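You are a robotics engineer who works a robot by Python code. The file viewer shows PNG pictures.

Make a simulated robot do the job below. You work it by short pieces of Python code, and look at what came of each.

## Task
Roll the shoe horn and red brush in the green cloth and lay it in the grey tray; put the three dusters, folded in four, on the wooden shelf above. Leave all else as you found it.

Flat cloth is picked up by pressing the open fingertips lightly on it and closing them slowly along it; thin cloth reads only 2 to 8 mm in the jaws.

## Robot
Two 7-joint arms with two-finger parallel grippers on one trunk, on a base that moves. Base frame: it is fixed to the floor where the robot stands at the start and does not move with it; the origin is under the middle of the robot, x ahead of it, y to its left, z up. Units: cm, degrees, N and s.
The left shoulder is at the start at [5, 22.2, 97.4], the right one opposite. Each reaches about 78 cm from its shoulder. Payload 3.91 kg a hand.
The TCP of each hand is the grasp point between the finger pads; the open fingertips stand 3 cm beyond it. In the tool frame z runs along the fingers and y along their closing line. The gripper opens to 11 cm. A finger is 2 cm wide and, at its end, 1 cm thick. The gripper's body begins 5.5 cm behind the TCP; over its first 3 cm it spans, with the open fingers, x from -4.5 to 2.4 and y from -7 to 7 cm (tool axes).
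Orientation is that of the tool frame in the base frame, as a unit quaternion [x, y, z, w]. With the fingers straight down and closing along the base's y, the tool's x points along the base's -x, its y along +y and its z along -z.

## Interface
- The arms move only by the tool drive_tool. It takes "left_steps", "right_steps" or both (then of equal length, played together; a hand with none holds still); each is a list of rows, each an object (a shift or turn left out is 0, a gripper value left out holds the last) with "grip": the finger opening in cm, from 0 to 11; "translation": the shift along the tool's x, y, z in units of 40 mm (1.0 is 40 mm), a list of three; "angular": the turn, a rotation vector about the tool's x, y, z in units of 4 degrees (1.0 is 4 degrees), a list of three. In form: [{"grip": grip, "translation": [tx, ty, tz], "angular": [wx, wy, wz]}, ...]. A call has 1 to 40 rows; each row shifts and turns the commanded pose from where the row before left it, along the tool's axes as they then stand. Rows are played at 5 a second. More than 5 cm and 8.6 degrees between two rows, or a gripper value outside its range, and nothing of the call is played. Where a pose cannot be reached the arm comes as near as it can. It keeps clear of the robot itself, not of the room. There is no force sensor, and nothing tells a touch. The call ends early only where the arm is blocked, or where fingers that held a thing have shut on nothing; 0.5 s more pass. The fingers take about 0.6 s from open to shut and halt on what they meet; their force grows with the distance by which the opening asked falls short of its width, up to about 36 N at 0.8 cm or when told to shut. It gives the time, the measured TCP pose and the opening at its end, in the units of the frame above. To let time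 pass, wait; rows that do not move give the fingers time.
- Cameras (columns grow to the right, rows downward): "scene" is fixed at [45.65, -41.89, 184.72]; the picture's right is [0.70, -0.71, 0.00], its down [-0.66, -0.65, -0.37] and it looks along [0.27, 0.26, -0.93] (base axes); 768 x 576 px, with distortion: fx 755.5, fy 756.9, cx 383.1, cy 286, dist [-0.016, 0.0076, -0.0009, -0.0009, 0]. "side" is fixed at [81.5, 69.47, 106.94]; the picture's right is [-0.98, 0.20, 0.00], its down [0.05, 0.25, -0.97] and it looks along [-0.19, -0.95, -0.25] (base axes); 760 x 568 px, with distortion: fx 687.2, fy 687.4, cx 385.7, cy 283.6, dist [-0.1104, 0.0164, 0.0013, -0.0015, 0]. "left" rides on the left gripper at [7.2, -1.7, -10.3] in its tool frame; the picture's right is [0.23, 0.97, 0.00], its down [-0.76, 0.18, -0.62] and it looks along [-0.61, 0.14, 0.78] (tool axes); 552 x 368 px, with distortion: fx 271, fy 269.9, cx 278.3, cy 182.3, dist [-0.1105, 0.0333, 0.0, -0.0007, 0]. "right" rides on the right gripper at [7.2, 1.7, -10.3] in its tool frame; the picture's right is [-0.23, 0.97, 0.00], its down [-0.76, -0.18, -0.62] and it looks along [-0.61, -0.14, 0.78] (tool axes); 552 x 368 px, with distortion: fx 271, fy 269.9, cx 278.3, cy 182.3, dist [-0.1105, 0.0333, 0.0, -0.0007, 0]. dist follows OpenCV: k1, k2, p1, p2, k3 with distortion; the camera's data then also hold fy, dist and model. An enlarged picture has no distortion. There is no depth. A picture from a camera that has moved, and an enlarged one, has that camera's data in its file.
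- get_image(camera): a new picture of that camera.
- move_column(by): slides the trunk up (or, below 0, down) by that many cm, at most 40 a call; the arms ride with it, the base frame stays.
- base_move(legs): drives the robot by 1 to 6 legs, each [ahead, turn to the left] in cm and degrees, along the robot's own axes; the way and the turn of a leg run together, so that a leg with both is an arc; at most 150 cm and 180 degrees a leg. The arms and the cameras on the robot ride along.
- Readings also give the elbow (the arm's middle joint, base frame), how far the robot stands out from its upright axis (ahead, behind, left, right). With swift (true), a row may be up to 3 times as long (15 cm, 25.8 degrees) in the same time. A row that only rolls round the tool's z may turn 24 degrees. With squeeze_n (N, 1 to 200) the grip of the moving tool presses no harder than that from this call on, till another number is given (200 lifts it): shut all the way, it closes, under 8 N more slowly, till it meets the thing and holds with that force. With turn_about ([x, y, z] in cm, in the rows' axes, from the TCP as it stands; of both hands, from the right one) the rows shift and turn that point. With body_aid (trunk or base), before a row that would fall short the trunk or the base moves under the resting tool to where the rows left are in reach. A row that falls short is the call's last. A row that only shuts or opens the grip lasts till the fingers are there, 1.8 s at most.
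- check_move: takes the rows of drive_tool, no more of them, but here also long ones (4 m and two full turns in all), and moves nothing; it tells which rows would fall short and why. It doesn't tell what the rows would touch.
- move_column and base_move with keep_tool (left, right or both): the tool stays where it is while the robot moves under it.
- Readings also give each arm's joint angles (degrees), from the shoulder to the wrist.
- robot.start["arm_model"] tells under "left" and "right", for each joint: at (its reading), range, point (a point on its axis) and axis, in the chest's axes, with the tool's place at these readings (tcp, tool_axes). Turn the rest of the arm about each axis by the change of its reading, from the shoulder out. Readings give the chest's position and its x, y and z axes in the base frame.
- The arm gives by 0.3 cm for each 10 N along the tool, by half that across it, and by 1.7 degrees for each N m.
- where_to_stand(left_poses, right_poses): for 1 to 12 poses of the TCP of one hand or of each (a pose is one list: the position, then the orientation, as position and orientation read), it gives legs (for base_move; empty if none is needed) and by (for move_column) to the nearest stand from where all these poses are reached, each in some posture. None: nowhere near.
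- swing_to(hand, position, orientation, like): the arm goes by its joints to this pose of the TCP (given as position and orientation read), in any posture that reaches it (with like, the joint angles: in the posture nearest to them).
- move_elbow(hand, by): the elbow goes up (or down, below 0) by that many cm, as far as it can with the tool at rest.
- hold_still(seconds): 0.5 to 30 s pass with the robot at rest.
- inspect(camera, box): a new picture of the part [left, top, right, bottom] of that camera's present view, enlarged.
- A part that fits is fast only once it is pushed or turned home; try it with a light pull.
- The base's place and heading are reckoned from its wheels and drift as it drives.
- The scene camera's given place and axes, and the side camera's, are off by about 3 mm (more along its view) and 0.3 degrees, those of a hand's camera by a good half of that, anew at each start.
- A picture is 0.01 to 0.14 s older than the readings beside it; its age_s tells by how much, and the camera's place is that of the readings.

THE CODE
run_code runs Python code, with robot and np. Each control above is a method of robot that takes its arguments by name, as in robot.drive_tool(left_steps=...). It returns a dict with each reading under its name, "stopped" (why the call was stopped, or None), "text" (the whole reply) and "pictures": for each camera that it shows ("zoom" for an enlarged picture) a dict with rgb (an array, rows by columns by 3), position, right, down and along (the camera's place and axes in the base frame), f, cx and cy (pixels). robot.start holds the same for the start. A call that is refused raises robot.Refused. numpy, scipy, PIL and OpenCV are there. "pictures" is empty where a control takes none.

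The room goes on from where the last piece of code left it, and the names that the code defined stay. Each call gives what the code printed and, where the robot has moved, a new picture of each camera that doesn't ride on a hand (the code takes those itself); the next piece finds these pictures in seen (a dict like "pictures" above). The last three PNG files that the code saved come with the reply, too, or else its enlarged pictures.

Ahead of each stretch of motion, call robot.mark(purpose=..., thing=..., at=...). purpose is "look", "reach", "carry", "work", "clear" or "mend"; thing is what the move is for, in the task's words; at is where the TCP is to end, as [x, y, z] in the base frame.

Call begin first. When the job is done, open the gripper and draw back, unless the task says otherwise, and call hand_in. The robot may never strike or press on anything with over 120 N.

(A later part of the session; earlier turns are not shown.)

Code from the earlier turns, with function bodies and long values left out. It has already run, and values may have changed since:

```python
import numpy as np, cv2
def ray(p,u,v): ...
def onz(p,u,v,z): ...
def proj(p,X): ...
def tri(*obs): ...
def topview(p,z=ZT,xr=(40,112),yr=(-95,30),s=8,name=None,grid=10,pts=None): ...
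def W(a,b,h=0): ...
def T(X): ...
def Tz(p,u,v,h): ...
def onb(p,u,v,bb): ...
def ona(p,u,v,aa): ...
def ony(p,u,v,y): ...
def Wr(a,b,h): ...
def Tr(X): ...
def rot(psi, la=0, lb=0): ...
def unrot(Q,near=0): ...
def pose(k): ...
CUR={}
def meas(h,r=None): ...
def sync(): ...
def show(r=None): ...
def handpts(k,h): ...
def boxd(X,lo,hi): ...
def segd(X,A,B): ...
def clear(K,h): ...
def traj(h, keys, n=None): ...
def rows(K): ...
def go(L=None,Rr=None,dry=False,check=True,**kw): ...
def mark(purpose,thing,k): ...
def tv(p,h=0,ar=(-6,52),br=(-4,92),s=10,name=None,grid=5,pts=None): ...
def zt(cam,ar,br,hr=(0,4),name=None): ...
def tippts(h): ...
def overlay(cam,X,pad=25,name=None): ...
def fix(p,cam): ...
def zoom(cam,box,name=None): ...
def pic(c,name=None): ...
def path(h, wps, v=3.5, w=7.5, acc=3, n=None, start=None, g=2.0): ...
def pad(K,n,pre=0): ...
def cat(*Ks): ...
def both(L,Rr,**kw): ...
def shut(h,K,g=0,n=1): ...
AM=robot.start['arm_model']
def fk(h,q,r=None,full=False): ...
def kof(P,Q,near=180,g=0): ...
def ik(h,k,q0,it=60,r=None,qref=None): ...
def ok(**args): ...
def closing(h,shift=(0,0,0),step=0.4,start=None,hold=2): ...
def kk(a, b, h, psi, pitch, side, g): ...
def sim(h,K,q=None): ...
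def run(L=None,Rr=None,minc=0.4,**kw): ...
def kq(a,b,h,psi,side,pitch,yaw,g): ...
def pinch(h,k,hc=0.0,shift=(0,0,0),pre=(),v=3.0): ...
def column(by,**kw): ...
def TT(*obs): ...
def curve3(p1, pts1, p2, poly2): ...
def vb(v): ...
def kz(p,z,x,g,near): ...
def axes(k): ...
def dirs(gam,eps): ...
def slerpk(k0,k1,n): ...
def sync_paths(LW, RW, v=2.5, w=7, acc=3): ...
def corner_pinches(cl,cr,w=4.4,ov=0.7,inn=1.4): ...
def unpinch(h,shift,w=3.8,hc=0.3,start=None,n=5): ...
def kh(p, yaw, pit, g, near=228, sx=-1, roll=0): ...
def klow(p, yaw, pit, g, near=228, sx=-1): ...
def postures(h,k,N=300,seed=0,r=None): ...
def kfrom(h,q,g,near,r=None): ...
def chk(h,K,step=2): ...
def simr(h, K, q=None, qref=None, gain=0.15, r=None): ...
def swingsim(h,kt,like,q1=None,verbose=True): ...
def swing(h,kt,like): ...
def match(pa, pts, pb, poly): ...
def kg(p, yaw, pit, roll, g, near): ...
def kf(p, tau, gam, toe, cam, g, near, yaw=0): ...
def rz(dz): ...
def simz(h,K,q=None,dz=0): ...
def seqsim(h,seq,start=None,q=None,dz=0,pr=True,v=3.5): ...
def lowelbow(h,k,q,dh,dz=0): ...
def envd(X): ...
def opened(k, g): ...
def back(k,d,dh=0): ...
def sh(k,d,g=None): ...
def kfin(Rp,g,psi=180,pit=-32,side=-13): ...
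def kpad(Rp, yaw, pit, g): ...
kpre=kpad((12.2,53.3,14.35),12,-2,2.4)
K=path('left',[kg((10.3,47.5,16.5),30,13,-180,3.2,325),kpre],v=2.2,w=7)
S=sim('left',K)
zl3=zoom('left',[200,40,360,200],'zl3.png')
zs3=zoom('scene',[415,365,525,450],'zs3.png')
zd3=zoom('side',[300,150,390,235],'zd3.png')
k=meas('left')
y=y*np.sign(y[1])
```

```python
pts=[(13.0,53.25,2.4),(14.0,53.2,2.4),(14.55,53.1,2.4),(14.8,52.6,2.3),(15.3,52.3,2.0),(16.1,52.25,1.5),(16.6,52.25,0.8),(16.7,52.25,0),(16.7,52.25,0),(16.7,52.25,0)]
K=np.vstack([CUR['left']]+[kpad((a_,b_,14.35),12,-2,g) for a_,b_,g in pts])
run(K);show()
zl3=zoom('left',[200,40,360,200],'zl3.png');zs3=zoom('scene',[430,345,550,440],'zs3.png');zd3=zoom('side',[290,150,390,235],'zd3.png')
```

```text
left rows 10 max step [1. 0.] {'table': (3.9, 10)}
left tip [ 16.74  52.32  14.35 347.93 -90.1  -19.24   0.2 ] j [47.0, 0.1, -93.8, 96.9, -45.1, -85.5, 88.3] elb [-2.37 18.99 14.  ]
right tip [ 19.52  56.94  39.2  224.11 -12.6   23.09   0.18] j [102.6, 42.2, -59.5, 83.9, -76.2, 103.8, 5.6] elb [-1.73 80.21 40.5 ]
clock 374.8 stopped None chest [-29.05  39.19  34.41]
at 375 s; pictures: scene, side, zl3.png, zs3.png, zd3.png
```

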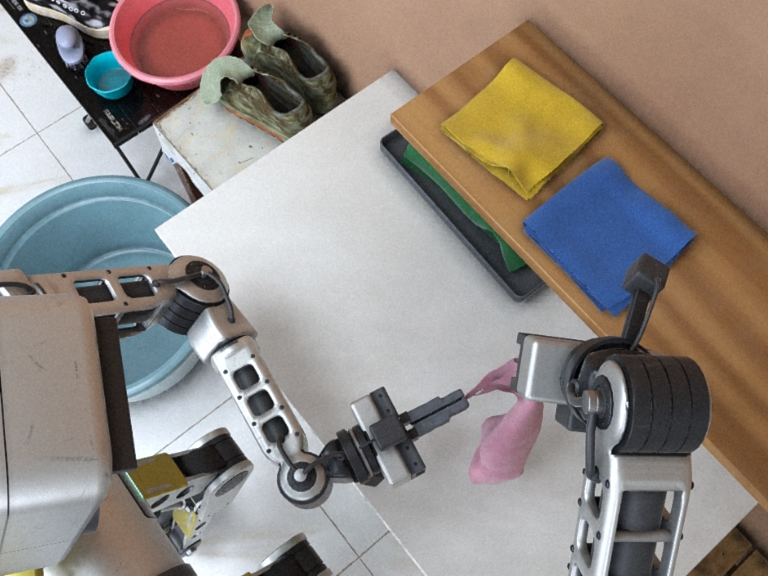

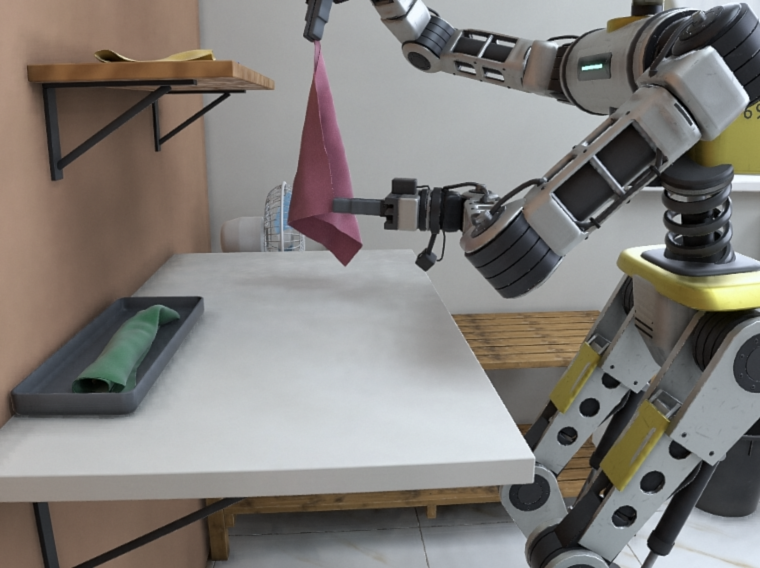

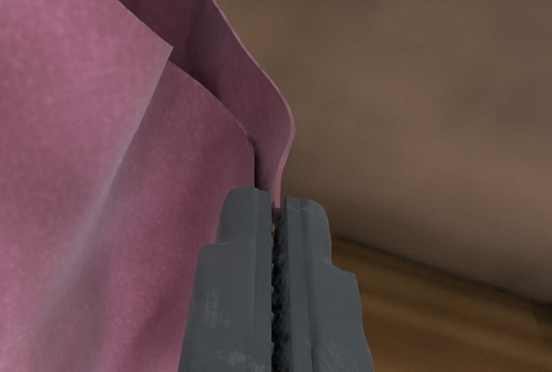

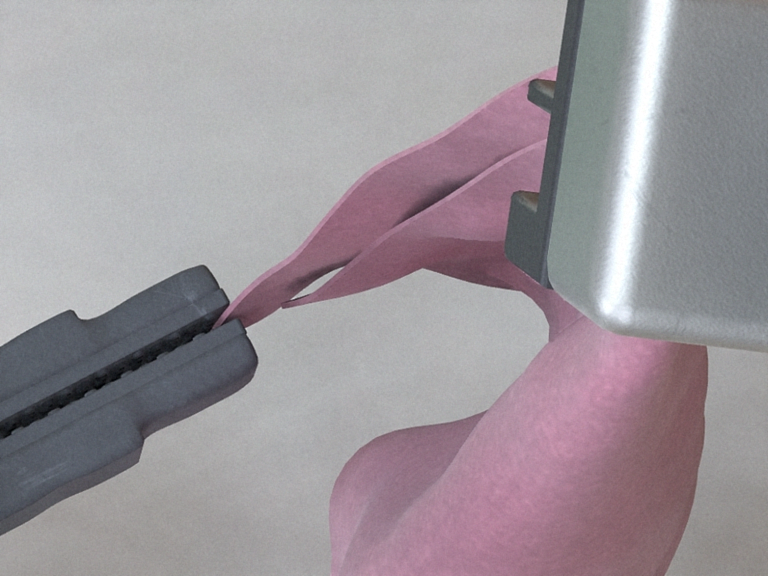

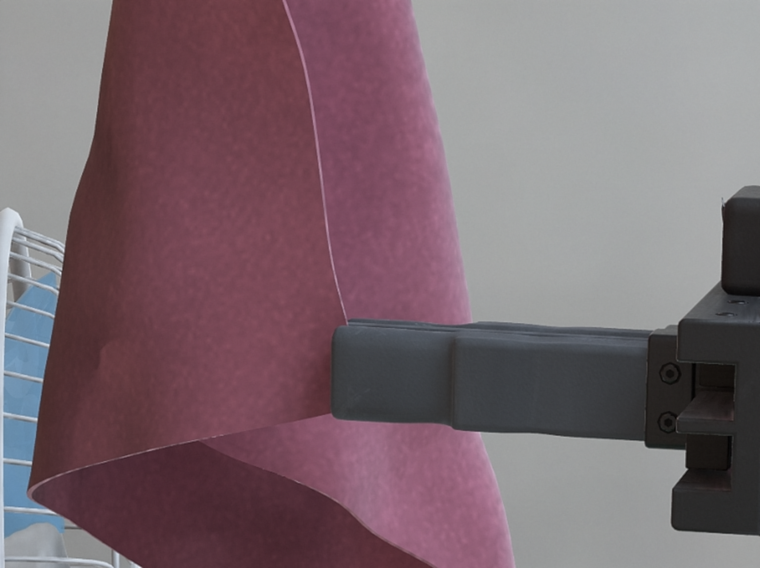

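```python
LW=[kg((17.2,51.5,22),26,10,-175,0,330),kg((17.7,51,32),38,24,-155,0,305),kf((18.8,55.5,41),52,25,1,-1,0,285,yaw=12),kf((21,62.5,44.5),64,25,1,-1,0,275,yaw=5)]
RW=[kg((19.3,61,39.8),-58,60,8,0,232),kf((19,68.5,41),24,20,-1,1,0,250,yaw=8),kf((19,77.5,43.5),44,16,-1,1,0,265),kf((21,86,44.5),56,14,-1,1,0,275)]
A,B=sync_paths(LW,RW,v=2.8,w=7)
print('spacing',np.round(np.linalg.norm(A[:,:3]-B[:,:3],axis=1),1))
print(np.round(sim('left',A)[::4]));print(np.round(sim('right',B)[::4]))
go(A,B,dry=True)
```

```text
spacing [25.3 24.9 23.9 22.3 20.9 19.9 19.3 18.9 18.8 19.  19.2 19.7 20.1 20.5 20.7 20.9 21.1 21.3 21.7 22.1 22.6 23.  23.3 23.4 23.5]
[[ 47.   0. -94.  97. -45. -86.  88.   0.  -2.  19.  14.  -5.  48.  14.]
 [ 57.   9. -84. 115. -19. -79.  71.   0.   1.  15.  18.  -3.  43.  24.]
 [ 72.  12. -74. 119.  15. -78.  51.   0.   4.  13.  26.   0.  40.  35.]
 [ 86.  14. -69. 115.  39. -75.  29.   0.   5.  12.  33.   2.  39.  43.]
 [100.  11. -71. 103.  58. -71.  -6.   0.   5.  13.  40.   4.  40.  49.]
 [108.   2. -71.  88.  65. -71. -23.   0.   4.  18.  44.   5.  45.  54.]
 [112.  -9. -76.  77.  52. -69. -15.   0.   3.  24.  46.   4.  52.  53.]]
[[102.  42. -60.  84. -76. 104.   6.   0.  -2.  80.  40.  15.  66.  59.]
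 [101.  48. -57.  85. -76. 103.  -3.   0.  -4.  82.  40.  14.  70.  59.]
 [102.  53. -55.  88. -80. 105. -29.   0.  -6.  84.  39.  12.  73.  60.]
 [101.  59. -54.  90. -84. 104. -53.   0.  -8.  86.  39.   9.  76.  60.]
 [100.  66. -51.  92. -85.  99. -65.   0. -11.  88.  38.   7.  80.  60.]
 [ 96.  75. -48.  91. -85.  89. -77.   0. -15.  90.  37.   4.  85.  58.]
 [ 92.  79. -47.  84. -84.  79. -91.   0. -17.  90.  36.   3.  91.  56.]]
left rows 24 max step [2.6 8.3] {'table': (3.9, 0)}
right rows 24 max step [2.5 8. ] {}
hands gap 16.8 9
every row is in reach
at 375 s; pictures: scene, side
```

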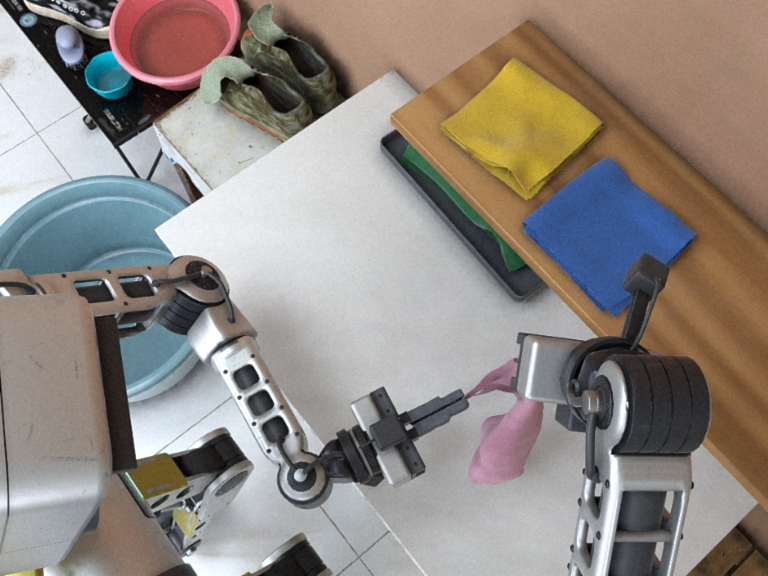

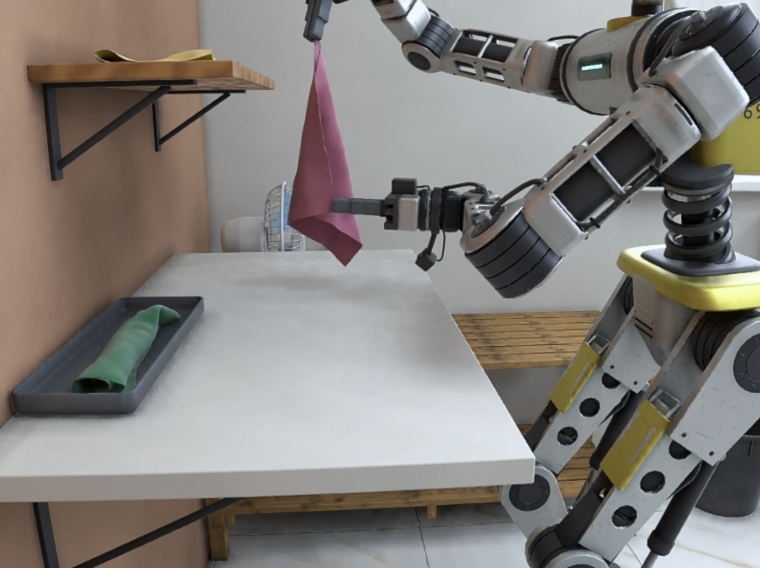

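```python
mark('carry','pink duster',A[-1])
run(pad(A,len(A)+2),pad(B,len(B)+2));show()
l=pic('left','l.png');zd2=zt('side',(12,32),(58,88),(14,47),'zd2.png');r_=pic('right','r.png')
```

```text
left rows 27 max step [2.6 8.3] {'table': (3.9, 0)}
right rows 27 max step [2.5 8. ] {}
hands gap 16.8 9
left tip [ 21.03  62.62  44.47 249.04 -56.26 -36.13   0.2 ] j [111.3, -9.5, -75.9, 76.9, 51.0, -68.6, -15.3] elb [ 2.83 23.93 45.4 ]
right tip [ 20.97  85.95  44.74 277.33 -54.89  16.36   0.18] j [91.1, 78.6, -44.7, 84.2, -84.3, 79.8, -90.2] elb [-16.99  90.3   36.  ]
clock 380.7 stopped None chest [-29.05  39.19  34.43]
at 382 s; pictures: scene, side, l.png, zd2.png, r.png
```

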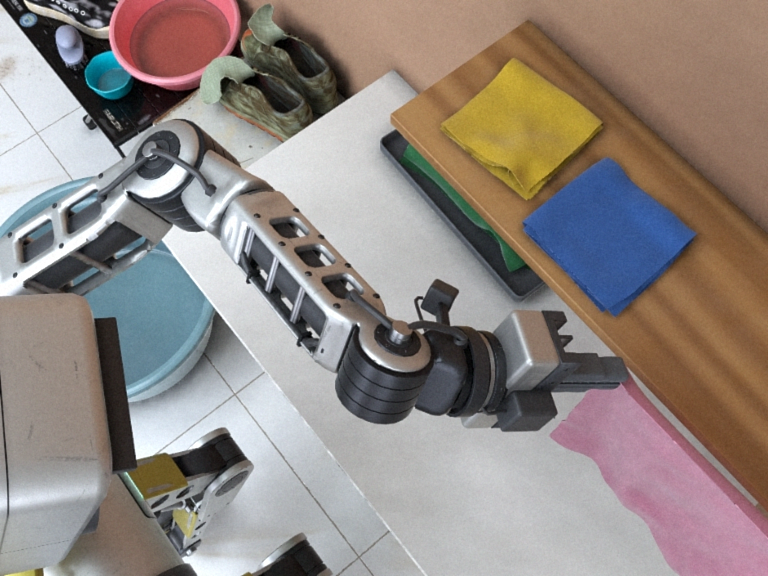

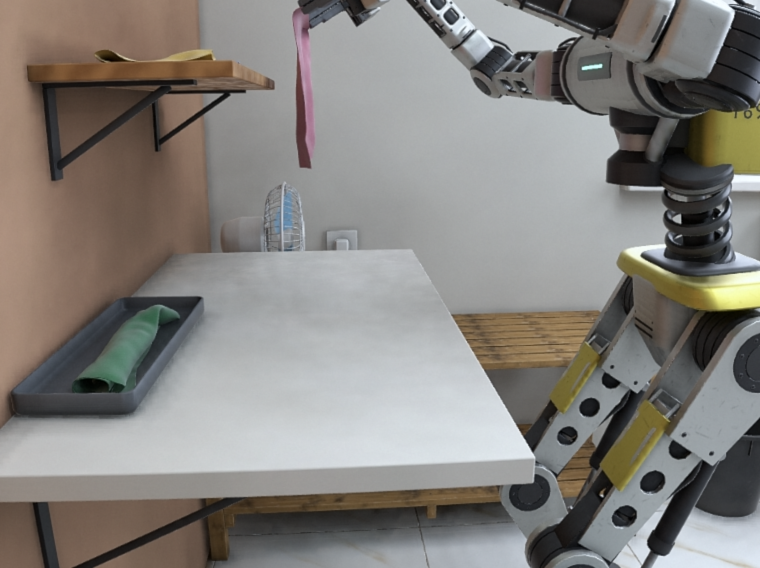

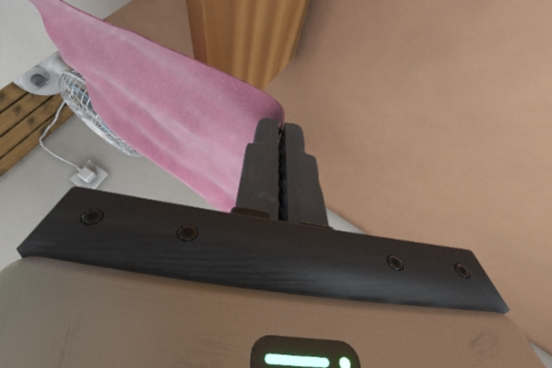

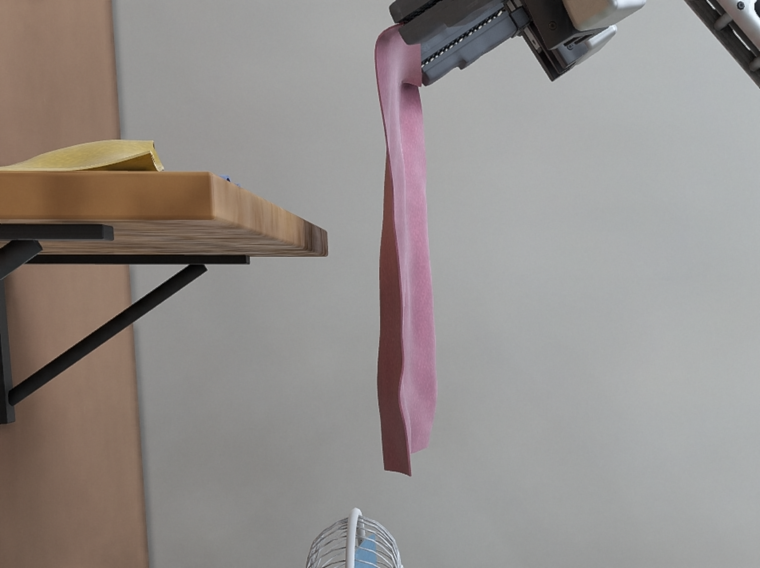

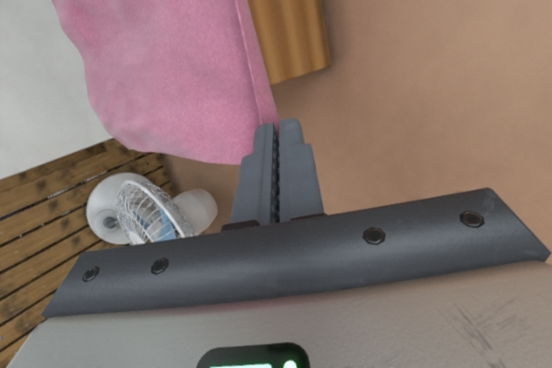

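```python
s_=pic('scene');print('bottom left',TT((s_,551,435),(zd2,410,475)))
zr=zoom('right',[50,0,330,185],'zr.png');zs2=zoom('scene',[540,340,768,576],'zs2.png');z5=zoom('side',[280,0,340,45],'z5.png')
```

```text
bottom left (array([20.92, 62.44, 18.81]), [0.46, 0.46])
at 383 s; pictures: zr.png, zs2.png, z5.png
```

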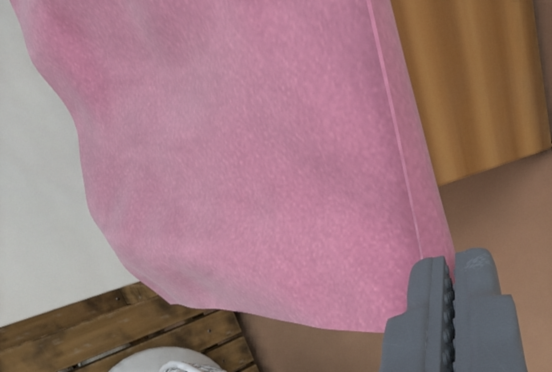

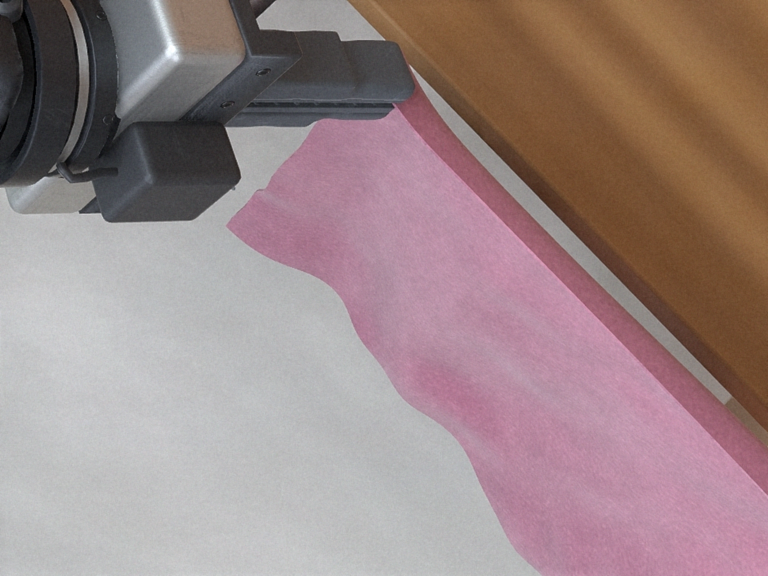

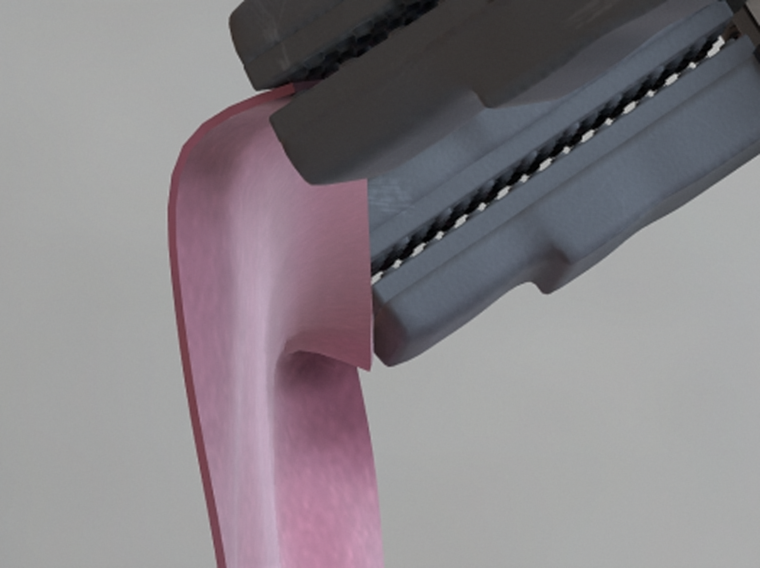

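```python
import inspect as _i
p1=pic('scene','a.png'); p2=pic('side','b.png')
```

```text
at 383 s; pictures: a.png, b.png
```

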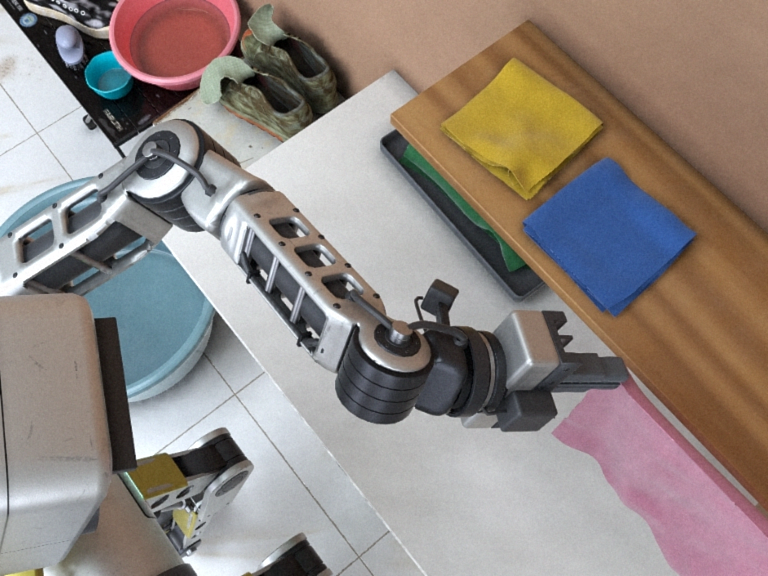

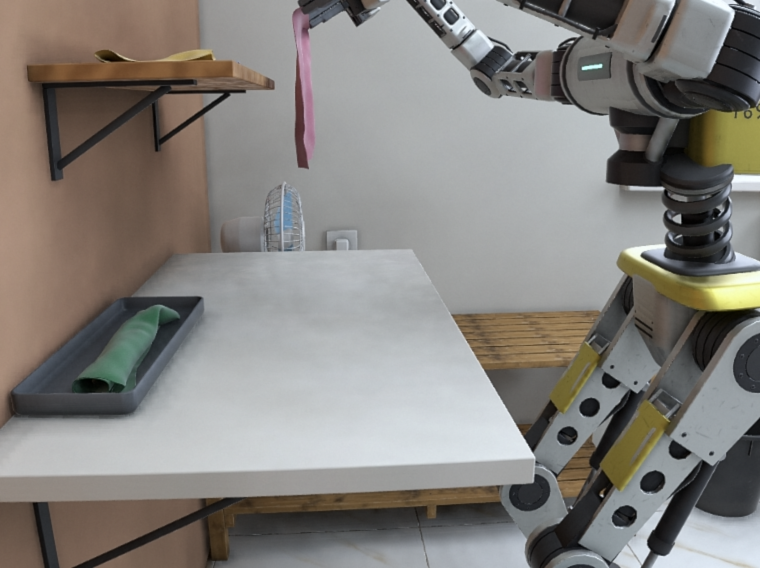

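```python
bl,br=62.5,86.05
LW=[kf((24.5,bl,45),70,26,1,-1,0,275,yaw=5),kf((31,bl,48),79,26,1,-1,0,275,yaw=5),kf((35.8,bl,54.6),88,26,1,-1,0,275,yaw=5)]
RW=[kf((24.5,br,45),62,14,-1,1,0,275),kf((31,br,48),70,14,-1,1,0,275),kf((35.8,br,54.6),78,14,-1,1,0,275)]
print(np.round(LW,1));print(np.round(RW,1))
KL,KR=sync_paths(LW,RW,v=2.0)
go(KL,KR,dry=True)
print(np.round(sim('left',KL)[::3]).astype(int));print(np.round(sim('right',KR)[::3]).astype(int))
```

```text
[[ 24.5  62.5  45.  246.6 -60.9 -38.7   0. ]
 [ 31.   62.5  48.  243.4 -68.4 -41.8   0. ]
 [ 35.8  62.5  54.6 239.9 -75.6 -45.4   0. ]]
[[ 24.5  86.   45.  278.4 -60.5  17.1   0. ]
 [ 31.   86.   48.  279.8 -68.3  18.1   0. ]
 [ 35.8  86.   54.6 281.4 -75.9  19.4   0. ]]
left rows 13 max step [1.9 2.8] {}
right rows 13 max step [1.9 2.6] {}
hands gap 18.3 0
every row is in reach
[[111 -10 -76  77  51 -69 -15   0   3  24  46   4  52  53]
 [110  -9 -78  75  47 -63 -17   0   3  24  45   6  51  52]
 [109 -10 -80  64  42 -53 -22   0   3  24  44  11  51  51]
 [110 -14 -80  50  41 -43 -28   0   2  26  45  15  51  53]
 [113 -20 -79  35  45 -34 -38   0   1  29  45  17  51  55]]
[[  91   79  -45   84  -84   80  -91    0  -17   90   36    3   91   56]
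 [  89   77  -45   82  -85   73  -93    0  -16   90   36    5   91   55]
 [  90   69  -45   73  -89   66  -98    0  -12   89   36    9   91   55]
 [  95   60  -45   61  -92   63 -104    0   -8   87   37   13   91   56]
 [ 102   52  -45   50  -94   62 -111    0   -6   84   40   15   91   59]]
at 383 s; pictures: scene, side
```

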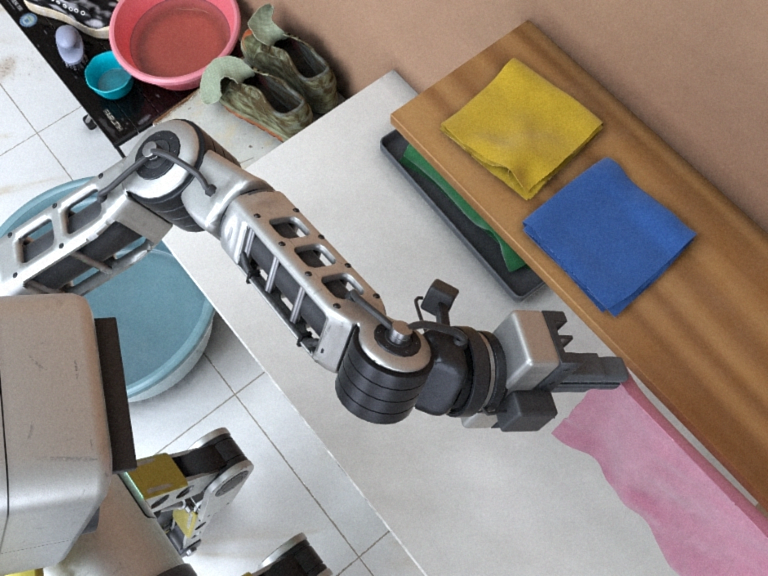

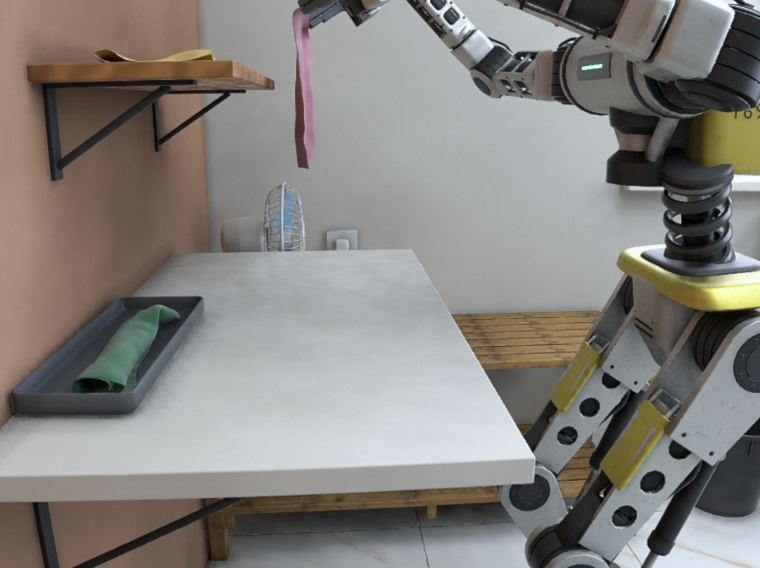

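```python
KL,KR=sync_paths(LW,RW,v=1.7)
mark('carry','pink duster',RW[-1])
r=run(KL,KR); show(); print(r['left_gripper_width'],r['right_gripper_width'])
z=zoom('scene',[570,330,768,560],'a.png'); pl=pic('left','b.png'); pr=pic('right','c.png')
```

```text
left rows 15 max step [1.6 2.4] {}
right rows 15 max step [1.6 2.3] {}
hands gap 18.3 0
left tip [ 35.77  62.68  54.63 239.49 -75.46 -45.93   0.2 ] j [112.8, -21.0, -78.0, 32.5, 45.9, -33.3, -40.2] elb [ 0.74 29.51 45.3 ]
right tip [ 35.76  85.99  54.92 281.32 -76.07  19.47   0.18] j [103.2, 52.0, -46.4, 48.4, -92.9, 61.5, -110.9] elb [-5.52 84.07 40.2 ]
clock 386.5 stopped None chest [-29.06  39.2   34.42]
0.2 0.18
at 387 s; pictures: scene, side, a.png, b.png, c.png
```

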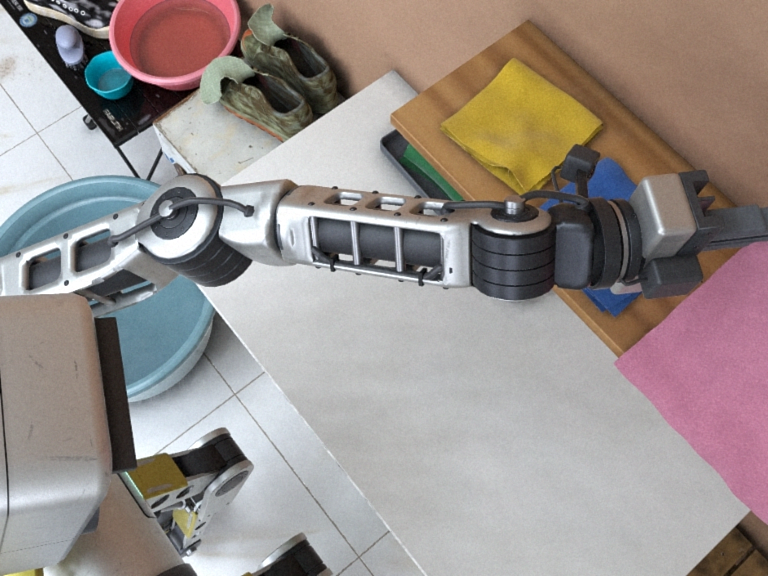

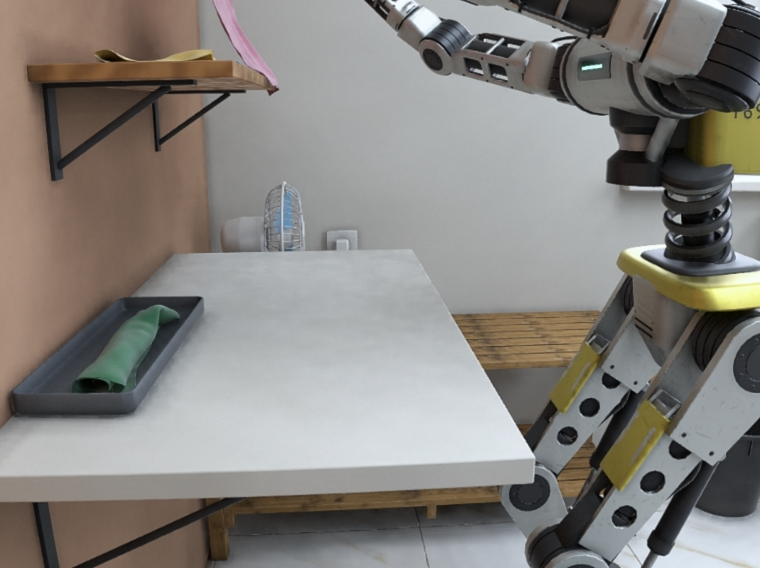

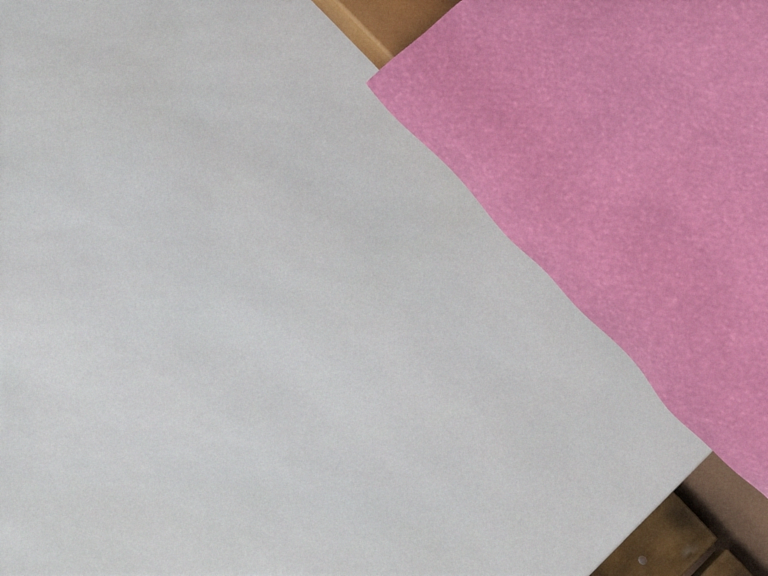

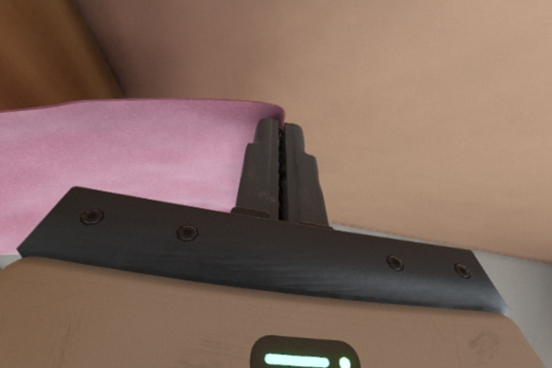

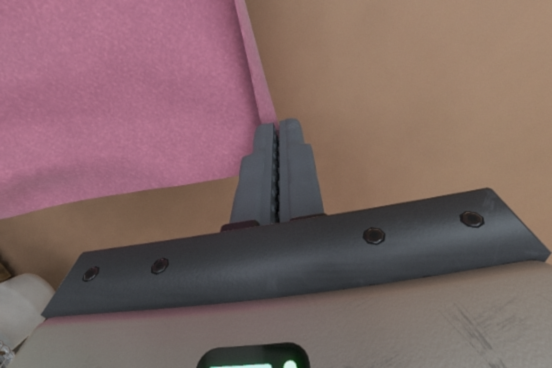

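```python
for uv in [(368,83),(500,228),(620,345),(710,450),(766,495)]:
    print(uv,np.round(Tz(z,*uv,33.4),1),np.round(Tz(z,*uv,34),1))
for uv in [(390,60),(320,0)]: print('edge',np.round(Tz(z,*uv,33.8),1))
zs=zoom('side',[170,0,330,120],'a.png')
```

```text
(368, 83) [26.1 61.4 33.4] [25.8 61.4 34. ]
(500, 228) [25.9 68.8 33.4] [25.6 68.7 34. ]
(620, 345) [26.1 74.8 33.4] [25.9 74.7 34. ]
(710, 450) [25.8 79.5 33.4] [25.5 79.4 34. ]
(766, 495) [26.2 81.9 33.4] [25.9 81.7 34. ]
edge [27.3 61.2 33.8]
edge [26.9 57.7 33.8]
at 387 s; pictures: a.png
```

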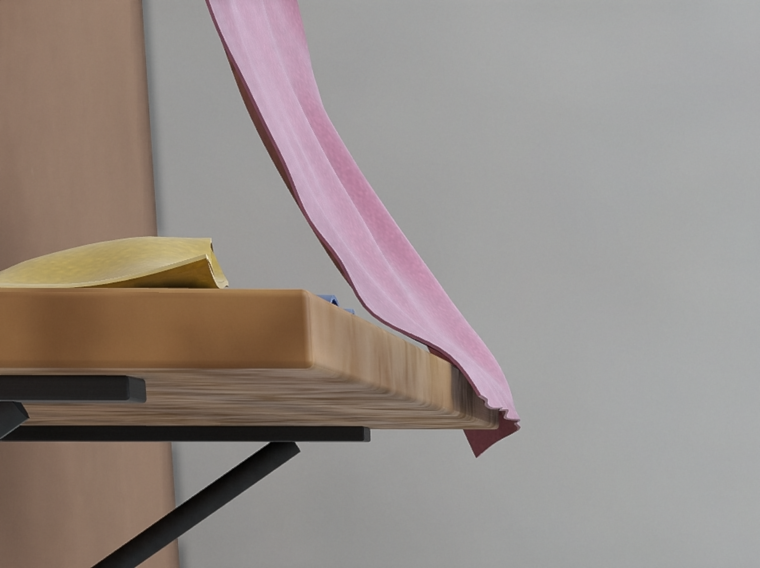

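```python
LW=[kf((37.3,bl,55.3),88,26,1,-1,0,275,yaw=7)]
RW=[kf((37.4,br,55.2),79,14,-1,1,0,275)]
KL,KR=sync_paths(LW,RW,v=0.9,acc=2)
mark('carry','pink duster',RW[-1])
r=run(KL,KR); show(); print(r['left_gripper_width'],r['right_gripper_width'])
z=zoom('scene',[570,330,768,560],'a.png'); zs=zoom('side',[170,0,330,120],'b.png'); pr=pic('right','c.png')
```

```text
left rows 4 max step [0.6 0.8] {}
right rows 4 max step [0.6 0.4] {}
hands gap 18.6 0
CHECK: left hand would fall short: row 3 (row 3: joint 2 at its end (1 is at the shoulder); short by 0.6 cm and 1.0 degrees; the last pose is in reach with the trunk moved by 5.0 cm; with body_aid the robot looks for a place from which the rows are in reach)
Traceback (most recent call last):
  File "code175", line 6, in <module>
    r=run(KL,KR); show(); print(r['left_gripper_width'],r['right_gripper_width'])
  File "code30", line 7, in run
    if not ok(**{h+'_steps':rows(K)[0] for h,K in Ks.items()}): raise RuntimeError('not in reach')
                                                                ^^^^^^^^^^^^^^^^^^^^^^^^^^^^^^^^^^
RuntimeError: not in reach
at 387 s; pictures: scene, side
```

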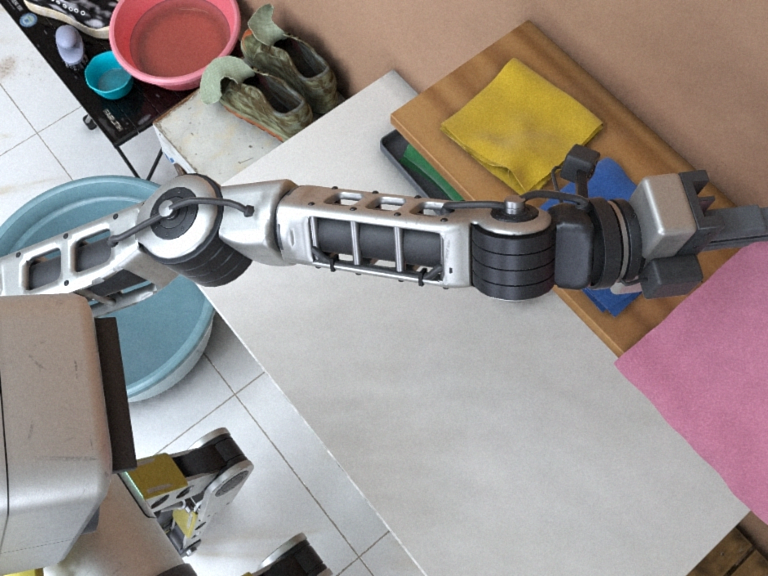

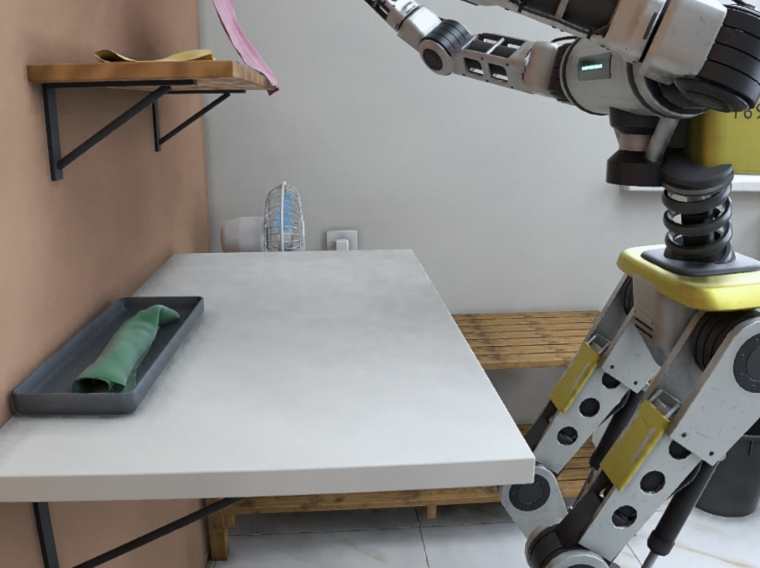

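```python
def LP(y,gam=26):
    return [kf((37.3,bl,55.3),88,gam,1,-1,0,275,yaw=y),kf((38.6,bl,50),88,gam,1,-1,0,275,yaw=y),kf((39.7,bl,45.7),87,gam,1,-1,0,275,yaw=y),kf((38.8,bl,42.5),84,gam,1,-1,0,275,yaw=y-1),kf((35.2,bl,39.3),76,gam,1,-1,0,275,yaw=y-4),kf((32.2,bl,37),70,gam,1,-1,0,275,yaw=5),kf((29.6,bl,35.6),67,gam,1,-1,0,275,yaw=4)]
for y,gam in [(10,26),(12,26),(14,26),(7,30),(10,30),(7,34)]:
    K=path('left',LP(y,gam),v=1.7)
    S=sim('left',K)
    print(y,gam,np.round(LP(y,gam)[0],1),'j2min',S[:,1].min().round(1),'j4min',S[:,3].min().round(1),'err',S[:,7].max().round(2),chk('left',K)[:200])
print(AM['left']['range'])
```

```text
10 26 [ 37.3  62.5  55.3 234.9 -71.3 -51.9   0. ] j2min -23.0 j4min 17.3 err 3.45 left hand would fall short: row 2 (row 2: the arm would meet the robot's body; short by 1.3 cm and 1.0 degrees; another posture of the arm reaches the last pose; with body_aid the robot looks for a pl
12 26 [ 37.3  62.5  55.3 232.9 -69.5 -54.3   0. ] j2min -23.0 j4min 16.4 err 3.07 left hand would fall short: row 2 (row 2: the arm would meet the robot's body; short by 0.6 cm and 2.0 degrees; another posture of the arm reaches the last pose; with body_aid the robot looks for a pl
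14 26 [ 37.3  62.5  55.3 230.9 -67.6 -56.7   0. ] j2min -23.0 j4min 15.8 err 2.74 left hand would fall short: row 2 (row 2: the arm would meet the robot's body; short by 0.4 cm and 2.0 degrees; another posture of the arm reaches the last pose; with body_aid the robot looks for a pl
7 30 [ 37.3  62.5  55.3 234.  -70.5 -53.1   0. ] j2min -23.0 j4min 17.2 err 2.94 left hand would fall short: row 2 (row 2: the arm would meet the robot's body; short by 0.7 cm and 1.0 degrees; another posture of the arm reaches the last pose; with body_aid the robot looks for a pl
10 30 [ 37.3  62.5  55.3 231.  -67.6 -56.8   0. ] j2min -23.0 j4min 15.9 err 2.66 left hand would fall short: row 2 (row 2: the arm would meet the robot's body; short by 0.3 cm and 1.0 degrees; another posture of the arm reaches the last pose; with body_aid the robot looks for a pl
7 34 [ 37.3  62.5  55.3 230.1 -66.7 -58.    0. ] j2min -23.0 j4min 15.6 err 2.37 every row is in reach
[[-66.0, 170.0], [-23.0, 147.0], [-147.0, 147.0], [2.0, 144.0], [-164.0, 164.0], [-115.0, 115.0], [-172.0, 172.0]]
at 387 s; pictures: scene, side
```

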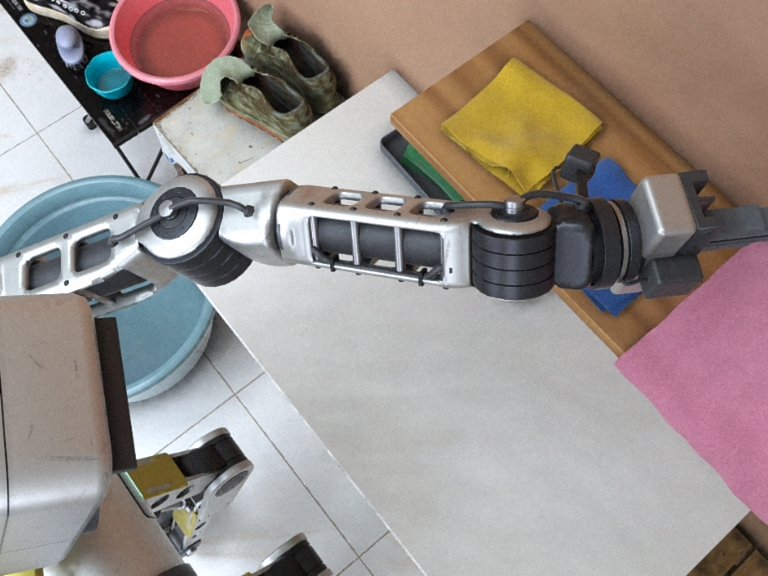

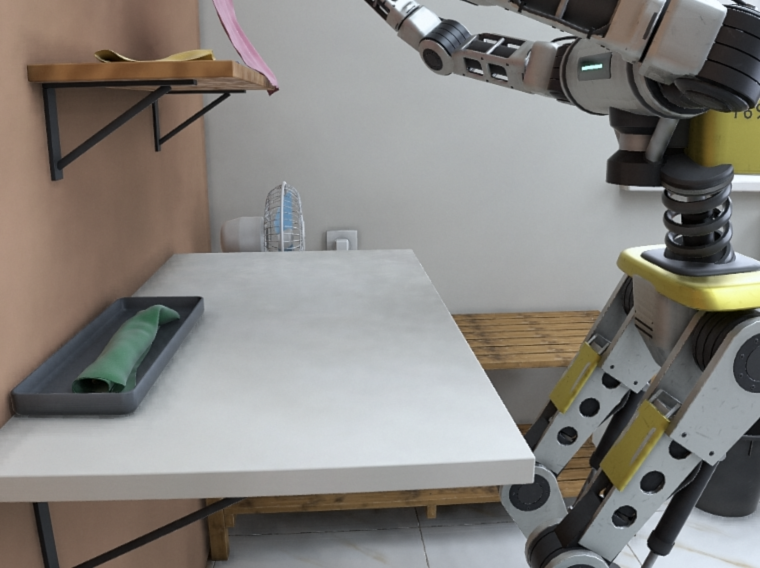

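```python
def LP(y,gam=26,far=39.2):
    return [kf((37.0,bl,55.45),88,gam,1,-1,0,275,yaw=y),kf((38.2,bl,50),88,gam,1,-1,0,275,yaw=y),kf((far,bl,45.7),87,gam,1,-1,0,275,yaw=y),kf((far-0.7,bl,42.5),84,gam,1,-1,0,275,yaw=y-1),kf((35.0,bl,39.3),76,gam-3,1,-1,0,275,yaw=y-3),kf((32.2,bl,37),70,27,1,-1,0,275,yaw=5),kf((29.6,bl,35.6),67,26,1,-1,0,275,yaw=4)]
for y,gam in [(7,32),(7,34),(9,34),(7,37),(10,37)]:
    K=path('left',LP(y,gam),v=1.5)
    S=sim('left',K)
    print(y,gam,len(K),'j2min',S[:,1].min().round(1),'j4min',S[:,3].min().round(1),'err',S[:,7].max().round(2),chk('left',K,1)[:200])
    K=path('left',LP(y,gam)[:1],v=0.9,w=3);print('   first',len(K),chk('left',K,1)[:200], np.round(sim('left',K)[-1],1))
```

```text
7 32 23 j2min -23.0 j4min 19.4 err 1.03 every row is in reach
   first 9 every row is in reach [112.  -23.  -69.6  20.8  67.8 -25.8 -71.4   0.3   0.4  30.4  45.1  20.   48.5  56.1]
7 34 23 j2min -23.0 j4min 19.6 err 0.23 every row is in reach
   first 11 every row is in reach [111.4 -23.  -66.8  19.9  72.2 -25.4 -78.6   0.1   0.5  30.4  44.9  20.5  48.   56.1]
9 34 24 j2min -23.0 j4min 16.7 err 1.21 every row is in reach
   first 12 every row is in reach [111.2 -23.  -64.5  18.1  78.1 -25.3 -86.9   0.5   0.5  30.3  44.9  21.1  47.2  56.2]
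7 37 24 j2min -23.0 j4min 15.9 err 1.36 every row is in reach
   first 12 every row is in reach [111.2 -23.  -63.5  17.   81.5 -25.3 -91.2   0.7   0.5  30.3  44.9  21.4  46.7  56.2]
10 37 25 j2min -23.0 j4min 9.9 err 3.74 left hand would fall short: row 6 (row 6: the arm would meet the robot's body; short by 0.4 cm and 0.0 degrees; another posture of the arm reaches the last pose; with body_aid the robot looks for a pl
   first 14 every row is in reach [ 112.3  -23.   -62.4   11.    96.4  -26.  -107.     3.     0.3   30.3   45.4   22.9   44.5   56.4]
at 387 s; pictures: scene, side
```

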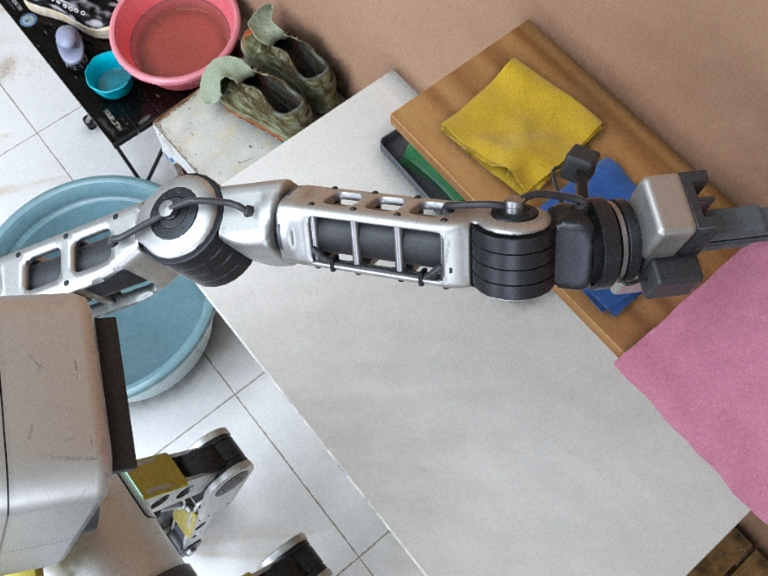

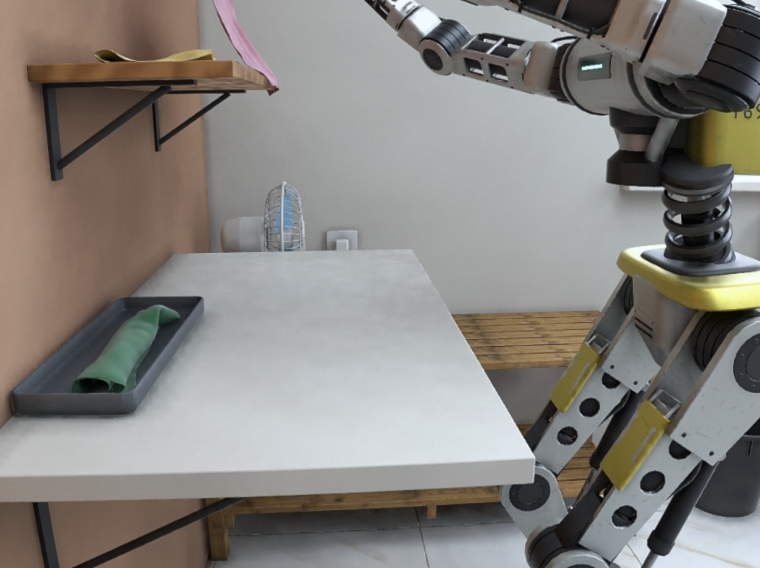

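```python
bl,br=62.3,85.75
LW=[kf((36.8,bl,55.55),89,32,1,-1,0,275,yaw=7)]
RW=[kf((37.1,br,55.3),79,14,-1,1,0,275)]
KL,KR=sync_paths(LW,RW,v=0.9,w=2.2,acc=2)
print(np.round(sim('left',KL),1))
mark('carry','pink duster',RW[-1])
r=run(KL,KR); show(); print(r['left_gripper_width'],r['right_gripper_width'])
z=zoom('scene',[570,330,768,560],'a.png'); zs=zoom('side',[170,0,330,120],'b.png'); pr=pic('right','c.png')
```

```text
[[112.9 -20.7 -78.1  33.   45.5 -33.8 -39.6   0.    0.8  29.4  45.4  17.   51.2  55.3]
 [112.8 -20.5 -77.9  32.8  46.3 -33.2 -40.7   0.    0.9  29.3  45.3  17.1  51.   55.3]
 [112.6 -20.3 -77.   31.8  49.1 -31.5 -44.6   0.    0.9  29.2  45.3  17.6  50.5  55.5]
 [112.2 -20.2 -75.7  30.3  53.3 -29.4 -50.3   0.    1.   29.2  45.2  18.3  49.8  55.7]
 [111.8 -20.3 -74.   28.4  58.1 -27.3 -57.2   0.    1.1  29.2  45.1  19.   49.1  55.8]
 [111.5 -20.6 -72.4  26.6  62.3 -26.  -63.2   0.    1.   29.3  45.   19.5  48.6  55.9]
 [111.4 -20.7 -71.8  26.   63.6 -25.6 -65.3   0.    1.   29.3  44.9  19.7  48.5  55.9]]
left rows 6 max step [0.4 2. ] {}
right rows 6 max step [0.4 0.3] {}
hands gap 18.6 0
left tip [ 36.78  62.42  55.52 231.27 -69.16 -56.45   0.2 ] j [111.3, -21.1, -71.0, 25.4, 63.9, -25.5, -66.5] elb [ 0.94 29.48 44.8 ]
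right tip [ 37.09  85.68  55.61 281.66 -76.97  19.6    0.18] j [105.1, 48.6, -46.5, 43.0, -93.2, 60.6, -114.1] elb [-4.45 82.84 41.1 ]
clock 388.3 stopped None chest [-29.04  39.17  34.42]
0.2 0.18
at 389 s; pictures: scene, side, a.png, b.png, c.png
```

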